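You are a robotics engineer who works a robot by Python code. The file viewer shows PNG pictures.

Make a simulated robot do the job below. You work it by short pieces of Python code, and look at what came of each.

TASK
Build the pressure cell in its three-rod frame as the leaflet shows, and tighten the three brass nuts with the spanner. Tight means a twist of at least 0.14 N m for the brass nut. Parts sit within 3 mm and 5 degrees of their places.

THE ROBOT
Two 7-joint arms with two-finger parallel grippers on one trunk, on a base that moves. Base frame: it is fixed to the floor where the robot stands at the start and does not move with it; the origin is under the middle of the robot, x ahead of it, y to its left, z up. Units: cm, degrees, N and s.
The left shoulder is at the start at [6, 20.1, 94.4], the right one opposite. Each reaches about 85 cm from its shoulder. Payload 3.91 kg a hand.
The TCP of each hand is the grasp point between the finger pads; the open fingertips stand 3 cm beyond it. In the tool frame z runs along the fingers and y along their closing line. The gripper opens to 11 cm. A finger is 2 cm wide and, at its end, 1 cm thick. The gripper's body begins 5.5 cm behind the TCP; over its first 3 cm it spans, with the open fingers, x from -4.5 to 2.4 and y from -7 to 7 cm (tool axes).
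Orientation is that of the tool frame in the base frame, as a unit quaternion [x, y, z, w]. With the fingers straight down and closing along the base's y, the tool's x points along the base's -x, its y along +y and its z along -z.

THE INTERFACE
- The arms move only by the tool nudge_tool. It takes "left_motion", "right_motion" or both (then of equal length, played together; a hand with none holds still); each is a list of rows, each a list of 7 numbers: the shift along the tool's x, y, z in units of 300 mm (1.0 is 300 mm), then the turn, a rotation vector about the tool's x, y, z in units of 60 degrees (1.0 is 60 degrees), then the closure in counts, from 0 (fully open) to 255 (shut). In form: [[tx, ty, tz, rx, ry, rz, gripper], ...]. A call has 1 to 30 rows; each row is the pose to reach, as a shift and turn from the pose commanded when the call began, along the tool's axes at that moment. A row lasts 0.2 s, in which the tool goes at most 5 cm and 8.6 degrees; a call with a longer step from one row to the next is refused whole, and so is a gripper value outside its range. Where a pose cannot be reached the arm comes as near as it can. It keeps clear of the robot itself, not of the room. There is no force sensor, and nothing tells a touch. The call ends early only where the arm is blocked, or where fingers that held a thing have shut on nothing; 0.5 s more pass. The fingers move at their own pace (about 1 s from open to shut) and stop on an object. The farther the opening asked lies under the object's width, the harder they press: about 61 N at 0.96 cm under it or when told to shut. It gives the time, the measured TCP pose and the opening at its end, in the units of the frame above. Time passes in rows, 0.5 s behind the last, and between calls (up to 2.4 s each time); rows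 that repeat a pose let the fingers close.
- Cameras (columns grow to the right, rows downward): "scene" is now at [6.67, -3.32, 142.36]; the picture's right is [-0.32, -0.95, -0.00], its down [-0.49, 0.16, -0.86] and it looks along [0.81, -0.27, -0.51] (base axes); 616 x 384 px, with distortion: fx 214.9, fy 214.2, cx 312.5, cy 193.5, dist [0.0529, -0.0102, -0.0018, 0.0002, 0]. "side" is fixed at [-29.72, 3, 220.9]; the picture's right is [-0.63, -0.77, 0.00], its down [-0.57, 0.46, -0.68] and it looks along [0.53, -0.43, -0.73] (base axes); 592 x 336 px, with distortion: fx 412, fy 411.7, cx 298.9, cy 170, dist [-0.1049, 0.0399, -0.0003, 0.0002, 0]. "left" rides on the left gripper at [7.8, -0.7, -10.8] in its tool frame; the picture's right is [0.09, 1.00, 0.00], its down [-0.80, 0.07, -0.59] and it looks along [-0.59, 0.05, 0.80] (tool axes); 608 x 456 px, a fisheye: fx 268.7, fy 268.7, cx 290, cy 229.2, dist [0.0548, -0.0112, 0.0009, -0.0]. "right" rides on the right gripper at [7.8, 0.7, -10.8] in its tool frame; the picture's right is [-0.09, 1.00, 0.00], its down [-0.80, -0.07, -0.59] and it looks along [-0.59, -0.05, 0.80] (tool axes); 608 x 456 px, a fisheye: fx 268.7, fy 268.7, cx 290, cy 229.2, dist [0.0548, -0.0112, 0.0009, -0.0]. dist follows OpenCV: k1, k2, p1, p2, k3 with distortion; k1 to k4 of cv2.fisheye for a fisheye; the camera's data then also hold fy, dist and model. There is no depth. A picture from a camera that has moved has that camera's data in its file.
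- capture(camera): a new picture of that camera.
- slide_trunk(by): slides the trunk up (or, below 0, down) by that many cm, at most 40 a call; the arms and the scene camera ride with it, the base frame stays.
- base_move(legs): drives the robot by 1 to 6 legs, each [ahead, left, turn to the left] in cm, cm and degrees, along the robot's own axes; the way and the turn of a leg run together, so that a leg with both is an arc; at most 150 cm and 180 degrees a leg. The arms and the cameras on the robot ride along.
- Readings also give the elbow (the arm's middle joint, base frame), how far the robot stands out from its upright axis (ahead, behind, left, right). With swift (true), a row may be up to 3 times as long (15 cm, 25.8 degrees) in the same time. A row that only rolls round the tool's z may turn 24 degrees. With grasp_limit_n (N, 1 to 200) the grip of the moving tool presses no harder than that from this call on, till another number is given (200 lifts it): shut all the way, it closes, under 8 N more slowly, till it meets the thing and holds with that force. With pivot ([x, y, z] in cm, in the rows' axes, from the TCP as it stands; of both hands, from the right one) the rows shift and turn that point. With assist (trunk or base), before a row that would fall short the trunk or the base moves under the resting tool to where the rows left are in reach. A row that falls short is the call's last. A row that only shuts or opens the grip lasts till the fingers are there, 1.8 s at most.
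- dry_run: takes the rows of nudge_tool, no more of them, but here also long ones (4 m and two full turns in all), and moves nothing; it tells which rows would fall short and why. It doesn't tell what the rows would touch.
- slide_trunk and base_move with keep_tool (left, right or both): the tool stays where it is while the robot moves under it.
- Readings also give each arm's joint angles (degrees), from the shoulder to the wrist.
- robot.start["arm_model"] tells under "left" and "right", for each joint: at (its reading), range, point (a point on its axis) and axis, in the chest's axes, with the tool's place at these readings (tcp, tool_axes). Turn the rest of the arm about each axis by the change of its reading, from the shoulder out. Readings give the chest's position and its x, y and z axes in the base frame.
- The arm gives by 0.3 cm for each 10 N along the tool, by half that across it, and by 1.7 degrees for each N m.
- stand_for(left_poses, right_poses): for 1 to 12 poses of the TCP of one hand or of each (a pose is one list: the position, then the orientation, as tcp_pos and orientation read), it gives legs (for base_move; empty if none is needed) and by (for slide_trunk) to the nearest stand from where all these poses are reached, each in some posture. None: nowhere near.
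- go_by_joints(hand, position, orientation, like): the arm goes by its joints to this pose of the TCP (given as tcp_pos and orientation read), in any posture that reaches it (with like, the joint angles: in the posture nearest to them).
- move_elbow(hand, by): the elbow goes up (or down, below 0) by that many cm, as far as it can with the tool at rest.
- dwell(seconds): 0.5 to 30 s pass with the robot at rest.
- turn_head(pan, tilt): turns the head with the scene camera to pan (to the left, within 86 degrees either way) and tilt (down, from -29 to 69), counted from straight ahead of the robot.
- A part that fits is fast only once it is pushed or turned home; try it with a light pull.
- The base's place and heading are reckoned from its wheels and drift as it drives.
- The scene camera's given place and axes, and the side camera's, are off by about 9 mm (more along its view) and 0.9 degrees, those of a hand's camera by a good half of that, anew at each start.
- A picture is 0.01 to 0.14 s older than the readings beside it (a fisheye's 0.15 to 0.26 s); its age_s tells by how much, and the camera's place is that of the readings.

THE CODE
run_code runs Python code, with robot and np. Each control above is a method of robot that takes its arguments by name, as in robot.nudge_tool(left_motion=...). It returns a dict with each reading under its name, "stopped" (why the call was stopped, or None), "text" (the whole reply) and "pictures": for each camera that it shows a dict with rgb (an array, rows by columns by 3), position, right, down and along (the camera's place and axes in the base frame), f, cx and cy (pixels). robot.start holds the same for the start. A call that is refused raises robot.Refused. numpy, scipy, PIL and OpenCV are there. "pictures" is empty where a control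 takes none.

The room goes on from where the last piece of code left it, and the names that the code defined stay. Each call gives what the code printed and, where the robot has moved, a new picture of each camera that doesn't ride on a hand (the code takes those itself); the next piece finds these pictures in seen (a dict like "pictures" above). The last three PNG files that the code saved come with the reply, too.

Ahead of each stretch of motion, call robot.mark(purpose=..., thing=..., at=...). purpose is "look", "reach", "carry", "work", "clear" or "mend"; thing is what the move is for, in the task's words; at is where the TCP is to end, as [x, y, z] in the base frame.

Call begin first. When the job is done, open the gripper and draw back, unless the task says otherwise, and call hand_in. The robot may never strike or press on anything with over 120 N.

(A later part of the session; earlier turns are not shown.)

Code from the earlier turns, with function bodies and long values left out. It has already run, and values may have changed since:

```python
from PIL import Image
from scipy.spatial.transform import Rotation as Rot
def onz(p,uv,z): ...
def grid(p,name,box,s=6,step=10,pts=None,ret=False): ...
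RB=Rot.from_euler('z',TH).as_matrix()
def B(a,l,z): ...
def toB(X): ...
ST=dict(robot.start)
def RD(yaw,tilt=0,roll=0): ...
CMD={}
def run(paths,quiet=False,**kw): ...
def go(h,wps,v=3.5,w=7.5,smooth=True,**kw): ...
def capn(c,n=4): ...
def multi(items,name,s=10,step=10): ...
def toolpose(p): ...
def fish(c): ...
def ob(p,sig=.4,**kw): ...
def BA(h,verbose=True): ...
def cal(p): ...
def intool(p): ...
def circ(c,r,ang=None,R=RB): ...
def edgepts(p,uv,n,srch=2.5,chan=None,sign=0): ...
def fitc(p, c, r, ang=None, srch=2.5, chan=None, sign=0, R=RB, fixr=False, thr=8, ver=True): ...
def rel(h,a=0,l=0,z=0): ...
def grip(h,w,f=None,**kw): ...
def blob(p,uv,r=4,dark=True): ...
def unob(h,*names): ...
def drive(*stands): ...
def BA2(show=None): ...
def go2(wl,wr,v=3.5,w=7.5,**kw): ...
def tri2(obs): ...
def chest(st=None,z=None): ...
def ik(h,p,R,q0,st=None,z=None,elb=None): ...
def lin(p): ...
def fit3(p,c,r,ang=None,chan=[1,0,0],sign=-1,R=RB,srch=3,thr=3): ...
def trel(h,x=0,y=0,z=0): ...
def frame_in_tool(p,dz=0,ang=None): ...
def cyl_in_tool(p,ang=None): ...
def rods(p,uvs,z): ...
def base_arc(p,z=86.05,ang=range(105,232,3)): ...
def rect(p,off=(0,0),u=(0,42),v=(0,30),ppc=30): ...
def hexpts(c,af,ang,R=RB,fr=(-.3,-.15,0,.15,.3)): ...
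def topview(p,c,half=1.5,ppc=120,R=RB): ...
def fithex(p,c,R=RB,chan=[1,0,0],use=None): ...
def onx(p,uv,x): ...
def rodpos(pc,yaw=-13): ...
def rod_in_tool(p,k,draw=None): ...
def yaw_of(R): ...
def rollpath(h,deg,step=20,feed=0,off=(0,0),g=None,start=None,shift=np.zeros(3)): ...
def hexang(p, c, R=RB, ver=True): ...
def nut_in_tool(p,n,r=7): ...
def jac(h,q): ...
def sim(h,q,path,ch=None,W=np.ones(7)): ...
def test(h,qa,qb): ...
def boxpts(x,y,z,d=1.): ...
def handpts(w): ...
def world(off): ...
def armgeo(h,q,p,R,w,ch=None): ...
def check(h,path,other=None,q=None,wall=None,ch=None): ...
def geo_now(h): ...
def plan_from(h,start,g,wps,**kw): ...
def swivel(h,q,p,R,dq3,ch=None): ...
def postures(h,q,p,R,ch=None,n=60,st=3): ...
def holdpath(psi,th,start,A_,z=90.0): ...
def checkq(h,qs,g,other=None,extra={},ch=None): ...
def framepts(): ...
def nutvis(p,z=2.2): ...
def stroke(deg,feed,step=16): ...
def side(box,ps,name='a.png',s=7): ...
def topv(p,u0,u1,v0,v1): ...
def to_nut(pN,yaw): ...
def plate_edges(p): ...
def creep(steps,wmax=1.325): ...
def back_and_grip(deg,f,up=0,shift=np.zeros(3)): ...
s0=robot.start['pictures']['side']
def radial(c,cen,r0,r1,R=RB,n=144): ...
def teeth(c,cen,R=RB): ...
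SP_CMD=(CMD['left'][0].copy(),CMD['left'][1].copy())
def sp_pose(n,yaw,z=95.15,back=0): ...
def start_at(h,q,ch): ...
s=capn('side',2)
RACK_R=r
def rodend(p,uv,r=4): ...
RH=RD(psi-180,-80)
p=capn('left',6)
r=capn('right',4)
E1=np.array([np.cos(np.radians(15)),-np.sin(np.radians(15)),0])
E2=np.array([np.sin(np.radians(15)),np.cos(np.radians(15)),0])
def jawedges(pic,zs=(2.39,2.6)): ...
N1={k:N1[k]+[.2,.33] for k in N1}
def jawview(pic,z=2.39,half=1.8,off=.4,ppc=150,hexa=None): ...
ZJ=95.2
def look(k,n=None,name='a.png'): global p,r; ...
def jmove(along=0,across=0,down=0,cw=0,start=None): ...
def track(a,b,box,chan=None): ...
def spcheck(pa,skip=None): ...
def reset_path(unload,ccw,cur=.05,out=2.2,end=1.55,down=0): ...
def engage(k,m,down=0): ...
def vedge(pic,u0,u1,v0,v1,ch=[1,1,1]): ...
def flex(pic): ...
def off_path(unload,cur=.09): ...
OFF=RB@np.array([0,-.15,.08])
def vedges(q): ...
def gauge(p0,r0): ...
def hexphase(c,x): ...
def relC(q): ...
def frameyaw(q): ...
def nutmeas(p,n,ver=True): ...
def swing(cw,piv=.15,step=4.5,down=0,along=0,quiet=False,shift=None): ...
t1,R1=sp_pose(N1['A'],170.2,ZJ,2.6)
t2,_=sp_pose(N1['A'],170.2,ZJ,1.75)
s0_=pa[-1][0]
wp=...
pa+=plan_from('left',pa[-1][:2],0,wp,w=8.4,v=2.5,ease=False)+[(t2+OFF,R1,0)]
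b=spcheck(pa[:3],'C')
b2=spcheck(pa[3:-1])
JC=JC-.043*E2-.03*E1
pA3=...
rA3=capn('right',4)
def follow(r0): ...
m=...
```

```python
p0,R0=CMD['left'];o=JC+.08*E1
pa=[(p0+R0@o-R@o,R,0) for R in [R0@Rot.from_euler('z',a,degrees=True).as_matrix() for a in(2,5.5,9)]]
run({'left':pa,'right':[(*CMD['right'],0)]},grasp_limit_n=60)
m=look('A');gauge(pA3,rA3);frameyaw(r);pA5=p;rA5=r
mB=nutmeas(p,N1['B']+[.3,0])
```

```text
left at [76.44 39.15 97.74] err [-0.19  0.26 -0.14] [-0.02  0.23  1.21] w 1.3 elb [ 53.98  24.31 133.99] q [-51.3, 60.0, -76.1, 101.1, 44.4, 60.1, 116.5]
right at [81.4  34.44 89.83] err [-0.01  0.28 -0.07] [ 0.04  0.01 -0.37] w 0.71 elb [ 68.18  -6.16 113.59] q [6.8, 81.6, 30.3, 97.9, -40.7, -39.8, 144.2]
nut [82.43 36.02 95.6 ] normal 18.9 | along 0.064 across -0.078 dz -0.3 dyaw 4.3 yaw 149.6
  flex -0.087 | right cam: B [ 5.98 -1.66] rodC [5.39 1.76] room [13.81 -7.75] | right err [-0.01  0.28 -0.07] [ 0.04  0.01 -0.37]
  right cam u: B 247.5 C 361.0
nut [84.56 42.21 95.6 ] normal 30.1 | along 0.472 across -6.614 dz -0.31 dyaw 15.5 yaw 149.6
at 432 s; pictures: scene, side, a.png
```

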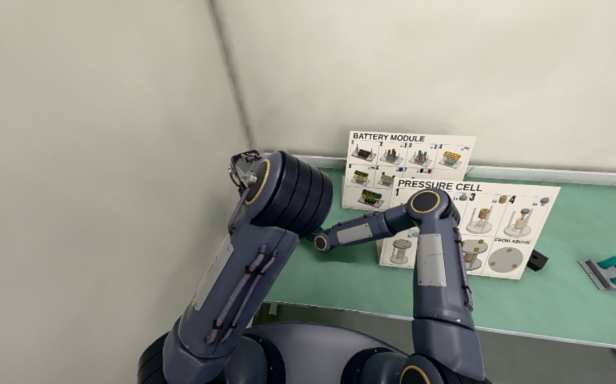

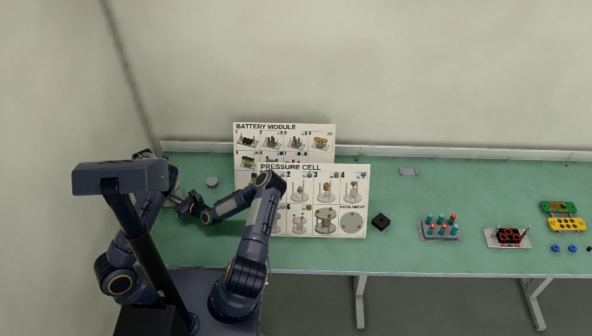

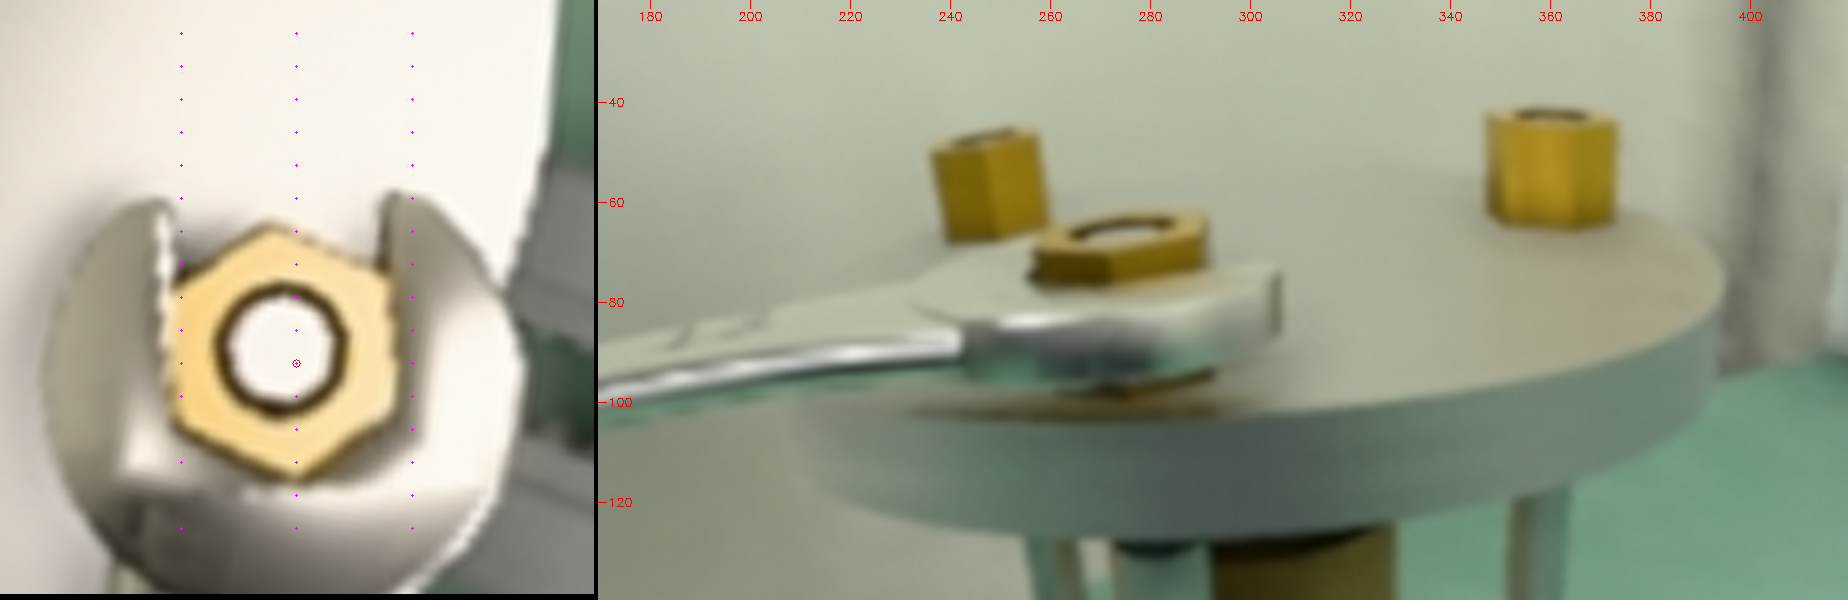

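```python
N1['A']=np.array([82.45,35.95]);N1['B']=np.array([84.5,42.17]);ZJ=95.42;OFF=RB@np.array([0,-.05,.08])
pa=off_path(5.2,.06);del pa[1]
t1,R1=sp_pose(N1['B'],166.5,ZJ,2.6);t2,_=sp_pose(N1['B'],166.5,ZJ,1.65)
pa+=plan_from('left',pa[-1][:2],0,[(t1+OFF,R1,None)],v=2.2,ease=False)+[((t1+t2)/2+OFF,R1,0),(t2+OFF,R1,0)]
b=spcheck(pa[:3],'A');b2=spcheck(pa[3:-2]);check('left',pa)
if min(b.min(),b2.min())>.6:
    robot.mark(purpose='reach',thing='first brass nut',at=[float(x) for x in sp_pose(N1['B'],166.5,ZJ)[0]])
    run({'left':pa});m=look('B');print(flex(p));frameyaw(r)
```

```text
clear: wall, right hand, nuts [9.  3.1 4.6]
clear: wall, right hand, nuts [5.5 4.8 0.4]
{'wall': (5.5, 'body', 5)}
  q end [-47.    60.85 -79.71 101.13  47.24  61.39 125.72] min [-55.  60. -80. 101.  46.  59. 119.] max [-47.  61. -76. 106.  47.  61. 126.] elbow [ 55.5   25.49 133.32]
at 432 s; pictures: none, as the robot has not moved
```

```python
pa=off_path(5.2,.06);del pa[1];s0_=pa[-1][0]
pa+=plan_from('left',pa[-1][:2],0,[(s0_*.6+t1*.4+RB@np.array([-1.1,0.1,0]),RD(160),None),(t1+OFF,R1,None)],v=2.2,ease=False)+[((t1+t2)/2+OFF,R1,0),(t2+OFF,R1,0)]
dense=[((a[0]*(1-s_)+b_[0]*s_),b_[1],0) for a,b_ in zip(pa[2:-3],pa[3:-2]) for s_ in(.25,.5,.75,1)]
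b2=spcheck(dense)
if b2.min()>.5:
    robot.mark(purpose='reach',thing='first brass nut',at=[float(x) for x in sp_pose(N1['B'],166.5,ZJ)[0]])
    run({'left':pa});m=look('B');print(flex(p));frameyaw(r)
```

```text
clear: wall, right hand, nuts [5.5 3.9 0.2]
at 432 s; pictures: none, as the robot has not moved
```

```python
pa=off_path(5.2,.06);del pa[1];pa[-1]=(pa[-1][0]-pa[-1][1]@E1*.55,pa[-1][1],0)
tm,Rm=sp_pose((80.1,39.2),160,ZJ)
pa+=plan_from('left',pa[-1][:2],0,[(tm+OFF,Rm,None),(t1+OFF,R1,None)],v=2.2,ease=False)+[((t1+t2)/2+OFF,R1,0),(t2+OFF,R1,0)]
print([toB(a[0]+a[1]@JC)[:2] for a in pa])
dense=[((a[0]*(1-s_)+b_[0]*s_),a[1]*(1-s_)+b_[1]*s_,0) for a,b_ in zip(pa[2:-3],pa[3:-2]) for s_ in(.25,.5,.75,1)]
b2=spcheck(dense)
if b2.min()>.5:
    robot.mark(purpose='reach',thing='first brass nut',at=[float(x) for x in sp_pose(N1['B'],166.5,ZJ)[0]])
    run({'left':pa});m=look('B');print(flex(p));frameyaw(r)
```

```text
[array([82.51, 35.59]), array([81.19, 35.85]), array([79.87, 36.12]), array([80.15, 38.26]), array([80.84, 40.23]), array([81.9 , 42.05]), array([82.38, 42.06]), array([82.85, 42.08])]
clear: wall, right hand, nuts [5.5 4.3 0.8]
left at [76.33 43.36 97.8 ] err [ 0.09 -0.02 -0.09] [-0.2  -0.17 -0.07] w 1.29 elb [ 55.23  25.61 133.7 ] q [-47.0, 59.8, -79.6, 101.7, 46.6, 60.7, 125.4]
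nut [84.56 42.16 95.6 ] normal 32.9 | along 1.623 across -0.008 dz -0.18 dyaw 1.5 yaw 166.4
-1.459
  right cam u: B 247.0 C 360.0
at 434 s; pictures: scene, side, a.png
```

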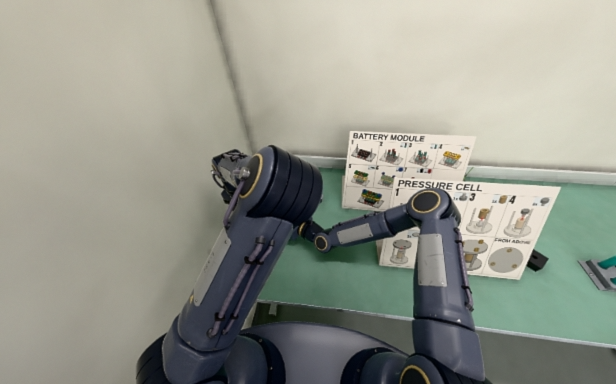

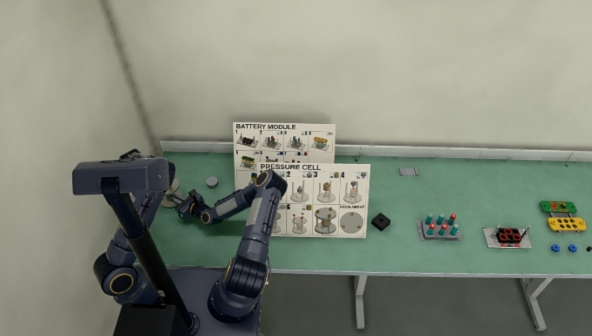

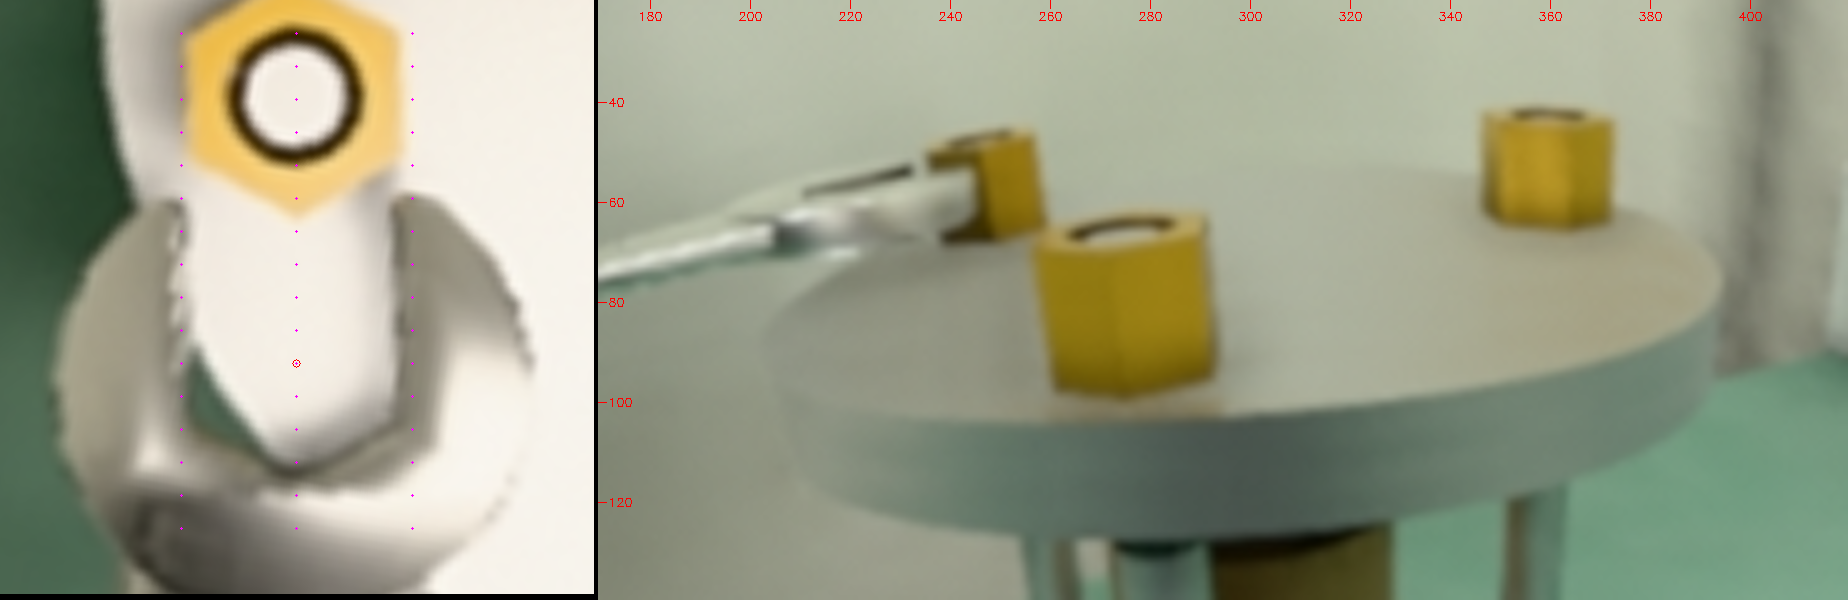

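```python
N1['B']=m[0][:2].copy()
m,ok=engage('B',m,-.04);print(ok,flex(p));pB3=p;rB3=r
if m[2][0]<.45:
    robot.mark(purpose='work',thing='first brass nut',at=[float(x) for x in sp_pose(N1['B'],148,ZJ)[0]])
    def follow(r0): return track(r0,r,(345,130,372,178))[0]
    for d in(13,8,6):
        swing(d,piv=.1)
        m=look('B');gauge(pB3,rB3)
        if follow(rB3)>1.5: break
    pB4=p;rB4=r
```

```text
nut [84.55 42.15 95.6 ] normal 32.9 | along 0.99 across 0.003 dz -0.08 dyaw 0.5 yaw 167.4
nut [84.37 42.17 95.6 ] normal 33.6 | along 0.06 across 0.001 dz -0.28 dyaw 1.2 yaw 167.4
True -1.437
left at [78.18 44.72 97.86] err [-0.13 -0.09 -0.07] [-0.37  0.18  0.75] w 1.3 elb [ 56.91  27.45 132.88] q [-42.4, 59.0, -77.2, 96.5, 44.5, 61.9, 115.8]
nut [84.53 42.23 95.6 ] normal 24.9 | along 0.05 across -0.038 dz -0.19 dyaw 4.6 yaw 155.3
  flex -0.054 | right cam: B [ 5.95 -0.47] rodC [4.63 1.11] room [ 3.45 -1.5 ] | right err [-0.14  0.2  -0.07] [-0.04  0.05  0.21]
at 437 s; pictures: scene, side, a.png
```

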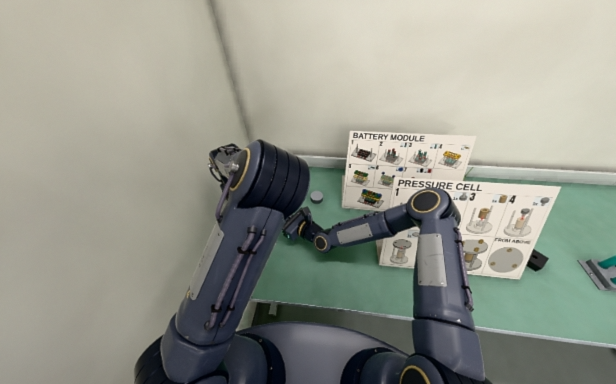

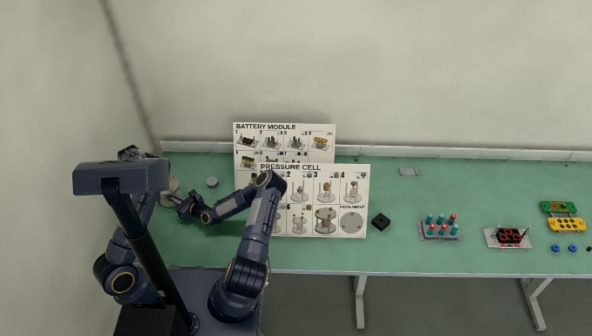

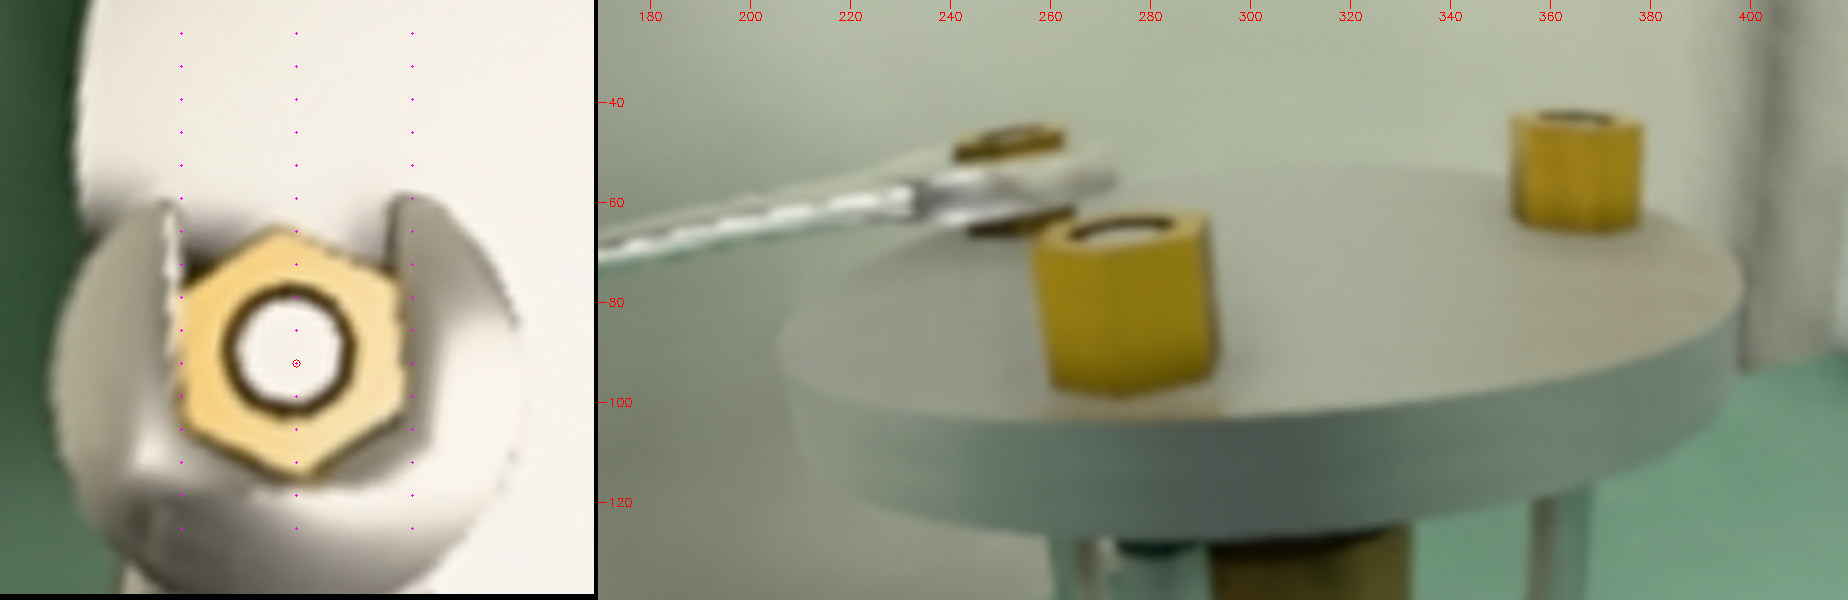

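```python
swing(8,piv=.1,step=3,shift=-.15*toB(CMD['left'][1]@E1))
m=look('B');gauge(pB3,rB4);frameyaw(r);pB5=p;rB5=r
s=capn('side',4)
multi([(s0,(140,160,200,215)),(s,(140,160,200,215))],'b.png',12,10)
grid(r,'c.png',(190,30,420,250),5,20)
```

```text
left at [78.63 45.59 97.84] err [ 0.03 -0.09 -0.09] [-0.45 -0.15  1.18] w 1.3 elb [ 57.06  28.43 133.59] q [-40.6, 57.5, -75.4, 95.6, 42.6, 60.9, 108.6]
nut [84.5  42.23 95.6 ] normal 16.5 | along 0.055 across -0.052 dz -0.16 dyaw 3.8 yaw 147.7
  flex -0.081 | right cam: B [ 2.08 -0.54] rodC [0.95 0.14] room [ 2.6  -1.37] | right err [-0.18  0.22 -0.07] [-0.04  0.05  0.21]
Traceback (most recent call last):
  File "code178", line 2, in <module>
    m=look('B');gauge(pB3,rB4);frameyaw(r);pB5=p;rB5=r
                               ~~~~~~~~^^^
  File "code165", line 4, in frameyaw
    c=cal(q);im=q['rgb'].astype(float);msk=((im[...,0]>1.8*im[...,2]+10)&(im[...,0]>im[...,1]));ub=np.nonzero(msk[52:58,215:290])[1];uc=np.nonzero(msk[46:51,320:400])[1];print('  right cam u: B',(ub.min()+ub.max())/2+215,'C',(uc.min()+uc.max())/2+320)
                                                                                                                                                                                                    ~~~~~~^^
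ValueError: zero-size array to reduction operation minimum which has no identity
at 438 s; pictures: scene, side, a.png
```

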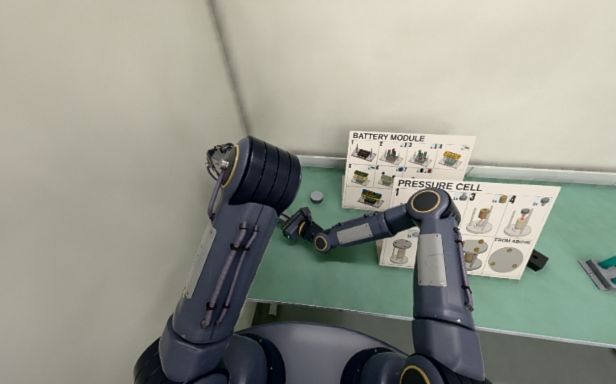

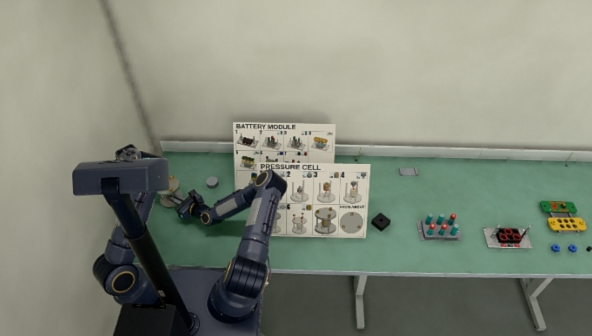

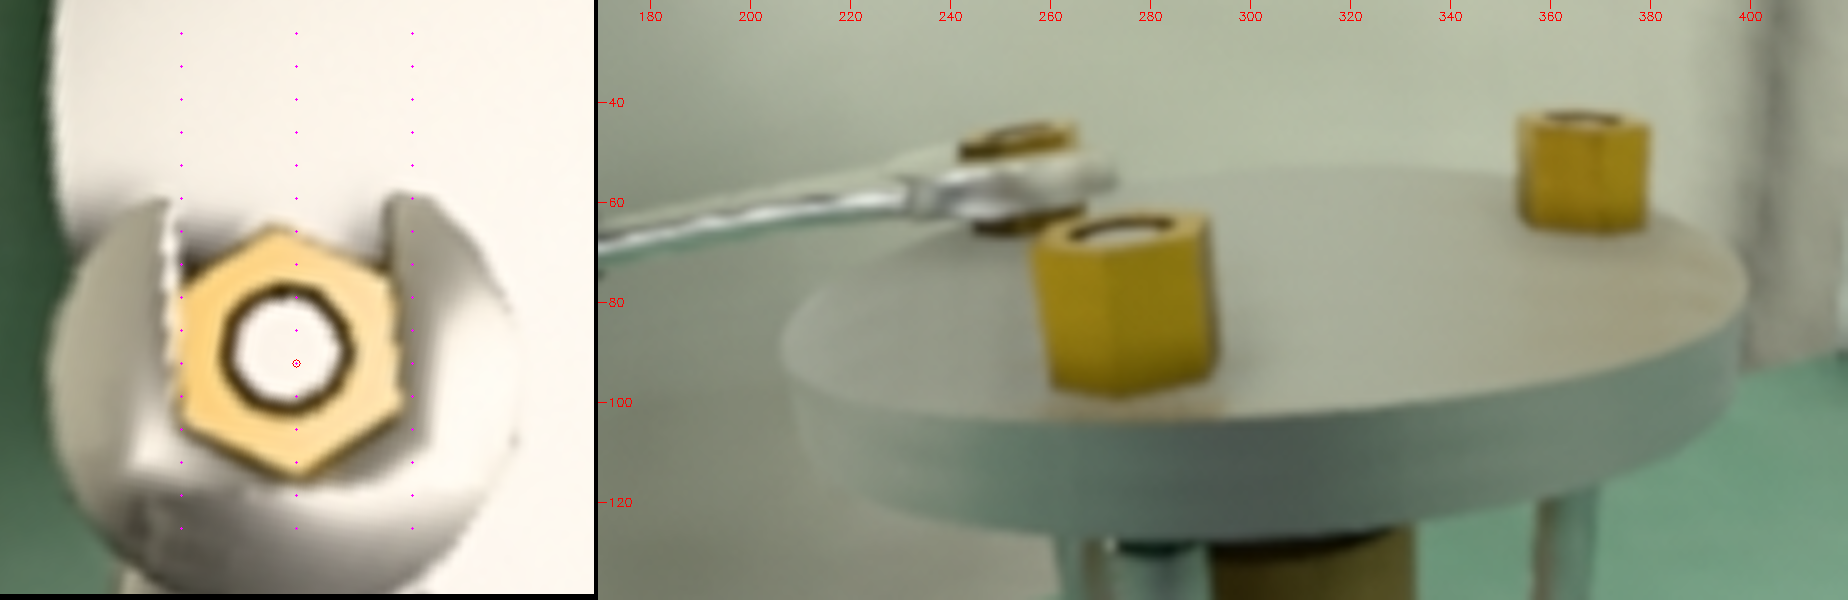

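```python
pB5=p;rB5=r
s=capn('side',4)
multi([(s0,(140,160,200,215)),(s,(140,160,200,215))],'b.png',12,10)
grid(r,'c.png',(190,30,420,250),5,20)
mA=nutmeas(p,N1['A']);d=m[0]-mA[0];print('AB dir',np.degrees(np.arctan2(d[1],d[0])))
for u in[(152.3,182.2),(164.8,173.5),(165.7,186.3)]: print(toB(onz(s0,u,95.5)))
```

```text
nut [82.   36.21 95.6 ] normal 2.6 | along -0.542 across 6.439 dz -0.12 dyaw -10.1 yaw 147.7
AB dir 67.43189293345158
[83.99 46.53 95.5 ]
[88.99 42.53 95.5 ]
[82.   40.35 95.5 ]
at 438 s; pictures: b.png, c.png
```

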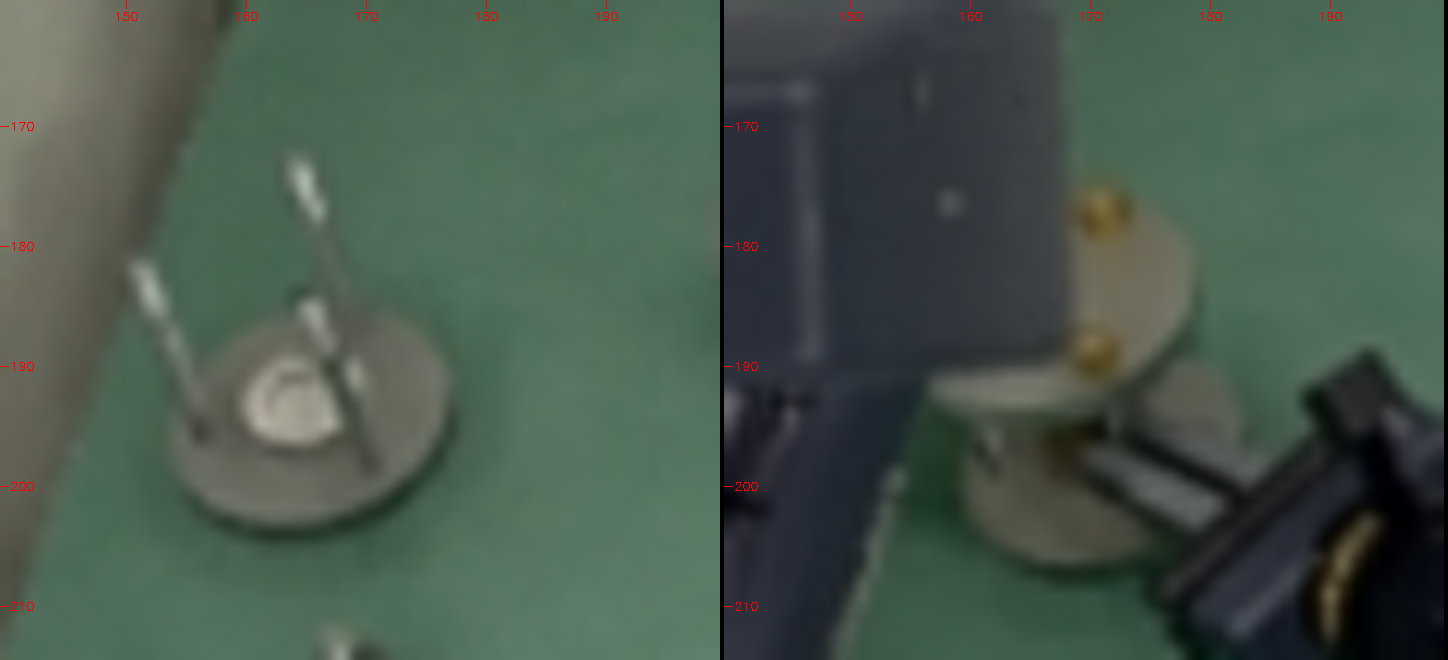

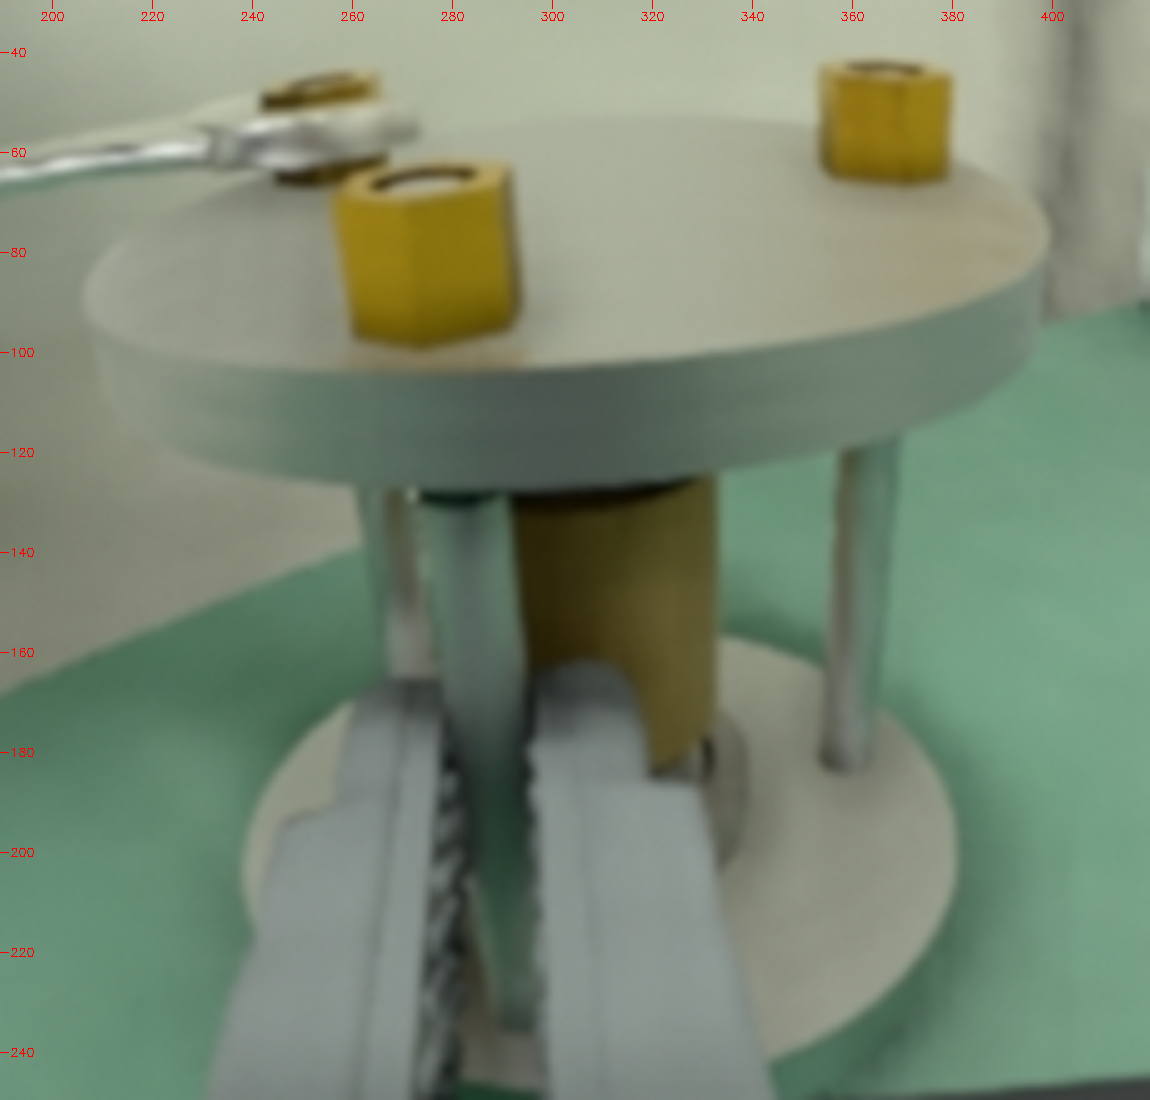

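```python
a0=[toB(onz(s0,u,95.5)) for u in[(165.2,184.6),(164.3,173.2),(151.2,181.9)]];a1=[toB(onz(s,u,95.5)) for u in[(169.9,188.3),(170.8,176.7)]]
print(a0,a1,[x-y for x,y in zip(a1,a0)])
for a_ in(a0,a1): d=a_[1]-a_[0];print(np.degrees(np.arctan2(d[1],d[0])),np.linalg.norm(d))
f0=fitc(s0,onz(s0,(165.2,194.5),85.9),5.0,np.arange(150,300,6),srch=2,fixr=True,thr=4);f1=fitc(s,onz(s,(171,197.6),85.9),5.0,np.r_[140:200:5,265:330:5],srch=2,fixr=True,thr=4);print(toB(f1[0]-f0[0]))
```

```text
[array([82.9 , 40.79, 95.5 ]), array([89.16, 42.79, 95.5 ]), array([84.14, 47.04, 95.5 ])] [array([81.01, 38.34, 95.5 ]), array([87.3 , 39.52, 95.5 ])] [array([-1.89, -2.45,  0.  ]), array([-1.86, -3.27,  0.  ])]
17.748657998530675 6.5711563275687
10.67975072424464 6.401919946118958
  circle [85.76, 43.858, 85.9] r 5.0 n 25 med 0.05 uv [165.23 194.09]
  circle [84.162, 40.913, 85.9] r 5.0 n 23 med 0.11 uv [170.98 197.18]
[-1.6  -2.95  0.  ]
at 438 s; pictures: none, as the robot has not moved
```

```python
pa=off_path(5.0,.06);del pa[1];s0_=pa[-1][0]
pa+=plan_from('left',pa[-1][:2],0,[(s0_+[0,0,3.5]+RB@np.array([0,-.8,0]),None,None),(B(86,39,120),RD(141.5),None)],v=4)
b=spcheck(pa[:3],'B');b2=spcheck(pa[3:]);ql,Gl=check('left',pa,other=geo_now('right'))
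robot.mark(purpose='clear',thing='first brass nut',at=[float(x) for x in B(86,39,120)])
run({'left':pa})
pb=CMD['right'][0]+RB@np.array([1.57,3.4,0.03])
robot.mark(purpose='work',thing='frame',at=[float(x) for x in pb])
go('right',[(pb,None,None)],v=1.0)
p=capn('left',4);r=capn('right',4)
multi([(p,(200,30,400,200)),(r,(190,30,420,250))],'a.png',4,20)
wr=[(pb-6*RH[:,2],RH,None),(pb-13*RH[:,2]+[0,0,7.5],RD(-126,-74),None),(B(69.5,18,107),RD(-132,-66),None)]
qr,Gr=check('right',plan_from('right',CMD['right'],2.6,wr),other=geo_now('left'));ql=np.array(ST['left_joint angles'])
for st in [(27.5,12,-1.5),(25.8,3,-1.5),(25.2,-15,-2),(24.5,-35,-2.5),(23.6,-66,-3.5),(24,-78,-26)]:
    ch=chest(st);print(st,checkq('right',[qr],2.6,ch=ch),checkq('left',[ql],2.6,ch=ch))
```

```text
clear: wall, right hand, nuts [2.7 6.3 4.2]
clear: wall, right hand, nuts [3.2 8.  9. ]
{'wall': (2.7, 'body', 2)}
  q end [-39.66  53.58 -79.92  50.97  35.33 100.11 125.77] min [-49.  53. -83.  51.  35.  59. 111.] max [-40.  59. -76. 101.  43. 100. 126.] elbow [ 56.44  30.67 135.02]
left at [ 86.01  39.08 119.97] err [ 0.01  0.08 -0.03] [ 0.24 -0.34  0.25] w 1.29 elb [ 56.05  30.54 135.56] q [-40.6, 52.7, -79.6, 52.6, 34.1, 98.9, 125.6]
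right at [82.83 37.29 89.93] err [-0.15 -0.27  0.  ] [ 0.12 -0.15 -0.28] w 0.76 elb [ 68.22  -3.18 113.14] q [2.5, 83.7, 30.8, 92.2, -38.4, -37.9, 144.8]
{'leaf1': (5.1, 'fore', 0), 'bench': (2.0, 'body', 0)}
  q end [ 21.47  23.63  40.81 138.55 -20.41 -24.66 155.27] min [  5.  24.  30.  96. -40. -41. 142.] max [ 21.  82.  41. 139. -19. -25. 155.] elbow [ 46.9  -15.24 137.67]
{}
{}
(27.5, 12, -1.5) [[ 67.7    9.44 107.  ]] [[ 83.89  30.67 120.09]]
{}
{}
(25.8, 3, -1.5) [[ 66.     0.44 107.  ]] [[ 82.19  21.67 120.09]]
{}
{'leaf1': (6.1, 'fing', 0)}
(25.2, -15, -2) [[ 65.37 -17.91 107.  ]] [[ 81.75   3.18 120.09]]
{}
{'leaf1': (5.7, 'fing', 0)}
(24.5, -35, -2.5) [[ 64.65 -38.26 107.  ]] [[ 81.21 -17.32 120.09]]
{}
{'leaf1': (7.3, 'fing', 0)}
(23.6, -66, -3.5) [[ 63.68 -69.96 107.  ]] [[ 80.61 -49.31 120.09]]
{}
{}
(24, -78, -26) [[ 59.52 -97.   107.  ]] [[ 83.06 -84.39 120.09]]
at 442 s; pictures: scene, side, a.png
```

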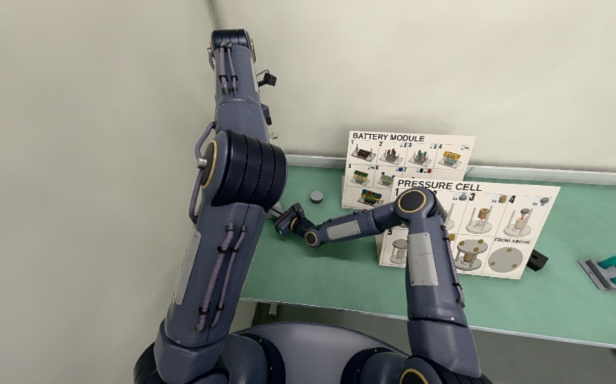

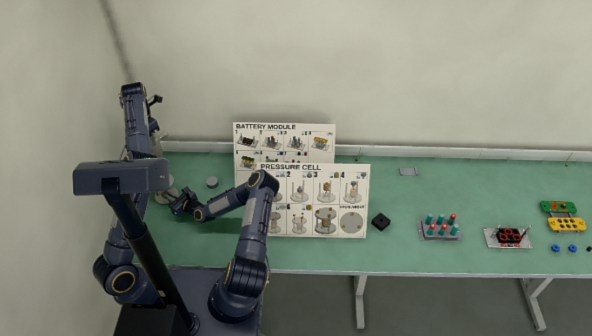

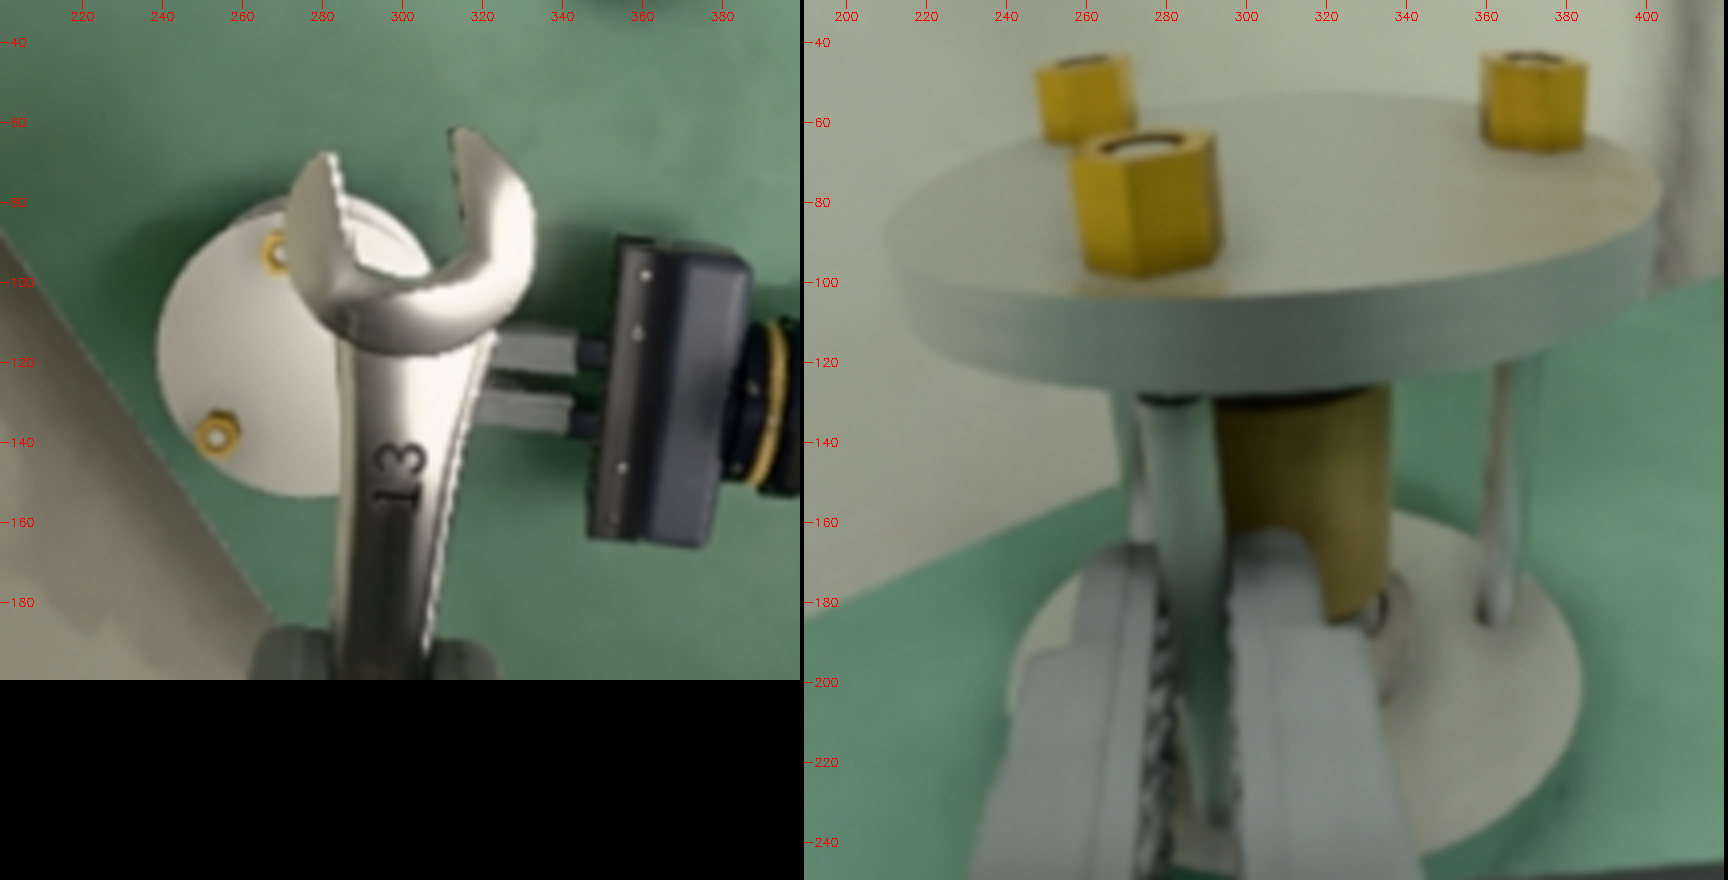

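```python
robot.mark(purpose='clear',thing='frame',at=[float(x) for x in B(69.5,18,107)])
pr=[(pb-.3*RH[:,2]*[1,1,0],RH,2.8)];pr+=plan_from('right',pr[0][:2],2.8,wr[:1],ease=False)
run({'right':pr});rF=capn('right',6)
go('right',wr[1:]);r=capn('right',4);sc=capn('scene',2)
multi([(rF,(215,25,385,205)),(r,(215,45,335,165))],'a.png',6,20)
cF=cal(rF)
print([toB(onz(sc,u,84.8)) for u in [(250,300),(400,310),(500,316)]])
grid(sc,'b.png',(230,260,616,350),4,20)
```

```text
right at [79.72 32.7  90.92] err [ 0.05  0.04 -0.05] [ 0.05  0.02 -0.21] w 2.84 elb [ 67.25  -7.34 115.05] q [8.1, 78.3, 29.3, 103.9, -39.6, -42.4, 143.1]
right at [ 69.44  17.95 107.01] err [-0.06 -0.05  0.01] [-0.   -0.06  0.01] w 2.84 elb [ 47.08 -15.15 137.8 ] q [20.9, 23.5, 41.1, 138.9, -18.5, -24.9, 153.9]
[array([54.06, 41.03, 84.8 ]), array([54.21, -3.56, 84.8 ]), array([ 54.95, -31.14,  84.8 ])]
at 445 s; pictures: scene, side, a.png, b.png
```

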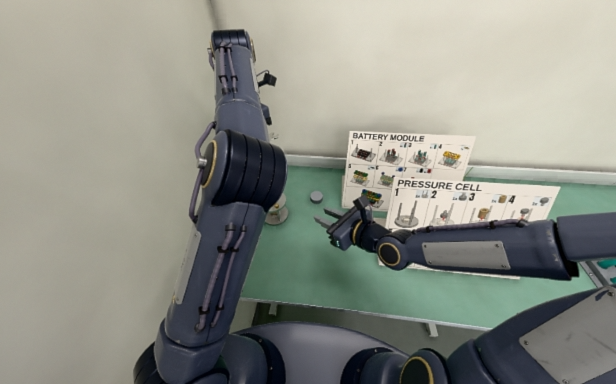

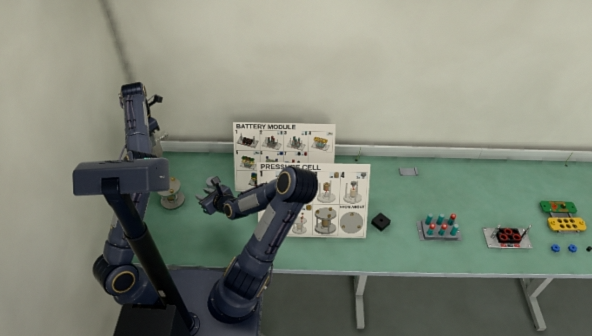

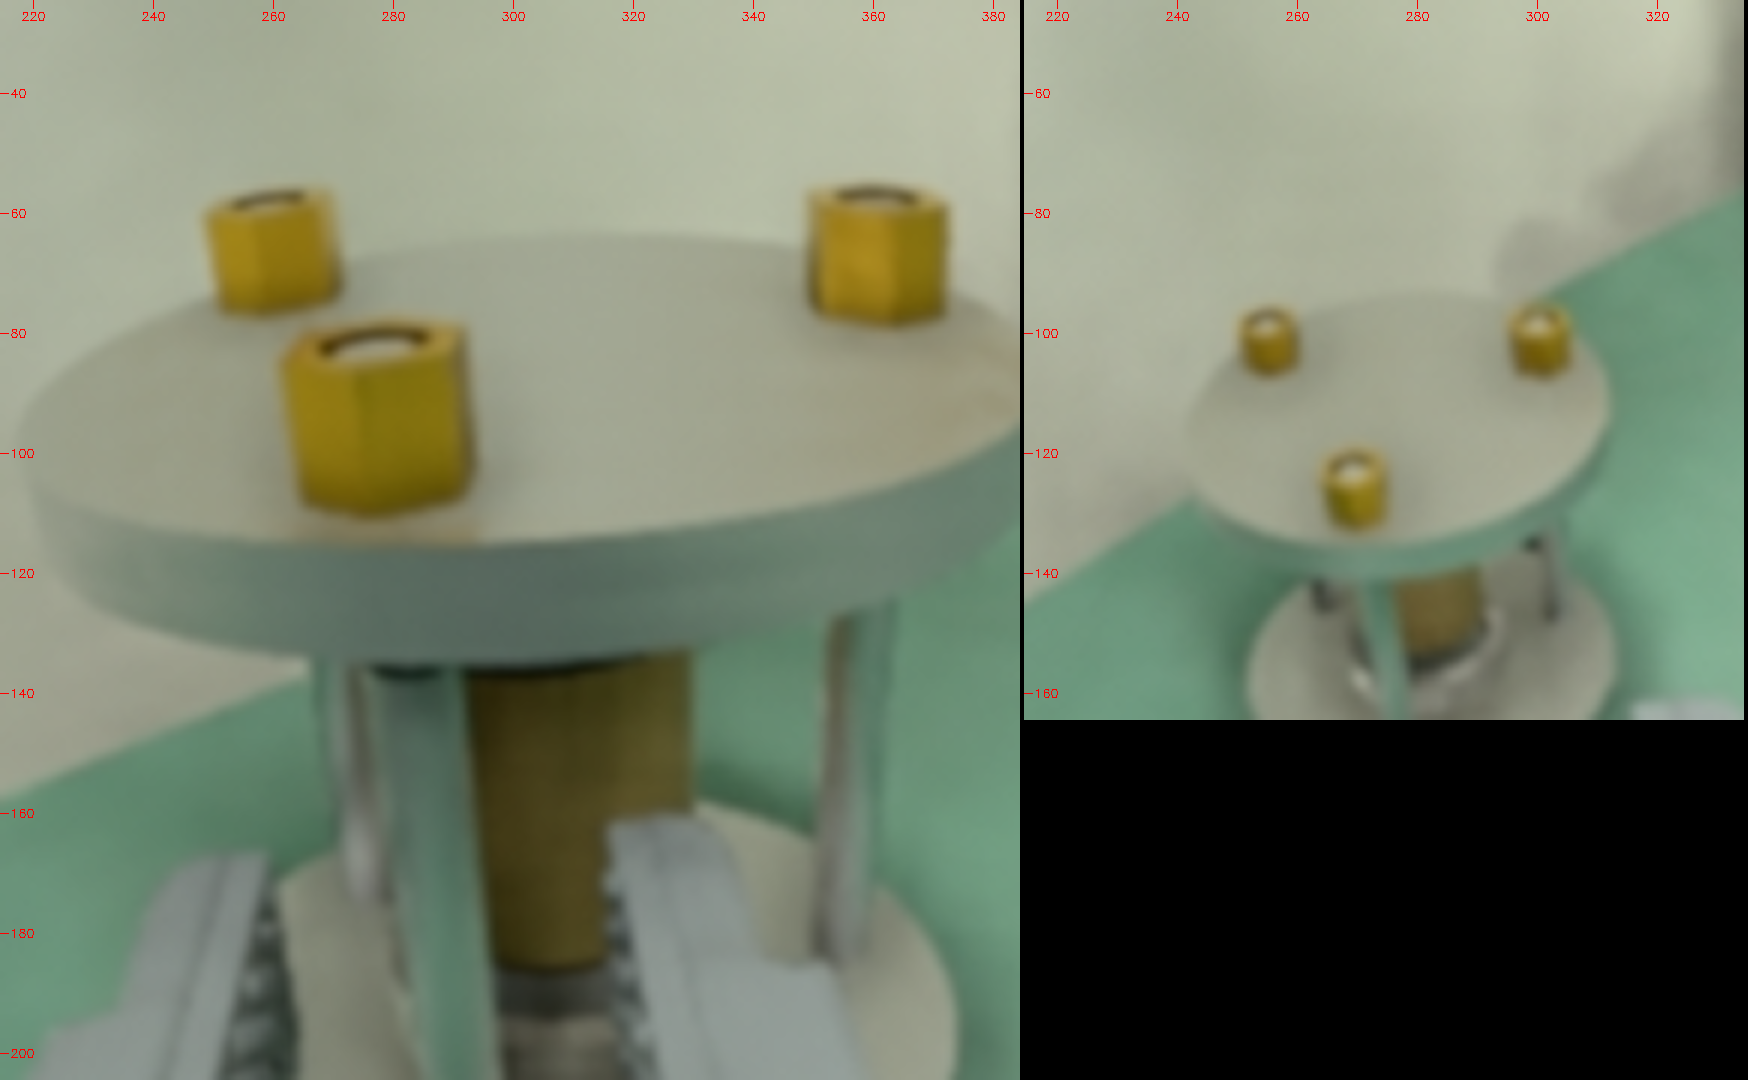

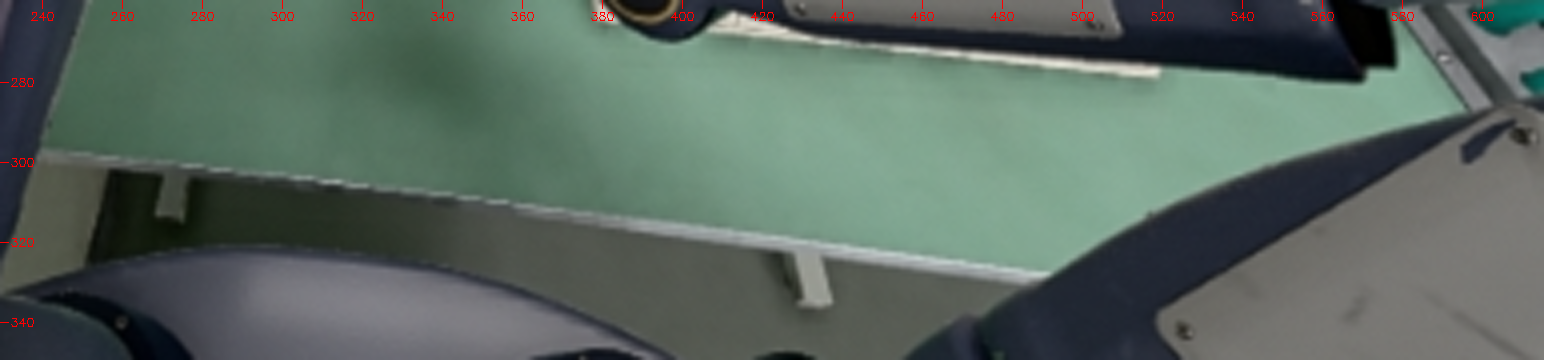

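```python
E=np.array([toB(onz(sc,u,84.8)) for u in [(250,298.3),(320,305.8),(400,315.7),(480,326.2)]]);k=np.polyfit(E[:,1],E[:,0],1);print(E,k)
k0=np.polyfit([49.03,30.22,9.83,-9.49],[52.9,52.5,51.99,51.4],1);da=lambda l:float(np.clip(np.polyval(k,l)-np.polyval(k0,l),-2,1.5));print(da(5),da(-66),da(-79))
robot.mark(purpose='carry',thing='spanner',at=[float(x) for x in SP_CMD[0]+RB@np.array([da(-65),0,0])])
drive((25.2+da(3),3,-1.8),(23.3+da(-66),-66,-3.5),(24.0+da(-79),-78.5,-26.5))
p=capn('left',4);r=capn('right',4)
multi([(RACK_R,(150,60,250,120)),(r,(150,60,290,120))],'b.png',7,10)
Image.fromarray(p['rgb']).resize((1216,912),Image.BICUBIC).save('a.png')
```

```text
[[ 54.52  41.16  84.8 ]
 [ 53.68  19.83  84.8 ]
 [ 52.73  -3.23  84.8 ]
 [ 51.9  -24.47  84.8 ]] [ 0.04 52.87]
1.257980210202767 0.2265306333971182 0.037673668629885526
base [ 24.22 -78.09] -26.9 chest z 110.21 t 451.6
left tcp [ 83.56 -85.99 119.98] w 1.29 x [0.442, -0.897, 0.003] z [-0.001, -0.004, -1.0] elb [ 52.83 -81.1  135.16] q [-40.3, 53.0, -80.3, 52.3, 35.1, 99.6, 125.2]
right tcp [ 59.57 -97.86 107.08] w 2.84 x [0.375, 0.159, 0.913] z [0.844, 0.35, -0.407] elb [  24.66 -118.27  137.82] q [20.8, 23.4, 41.1, 138.9, -18.4, -24.9, 153.8]
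at 452 s; pictures: scene, side, b.png, a.png
```

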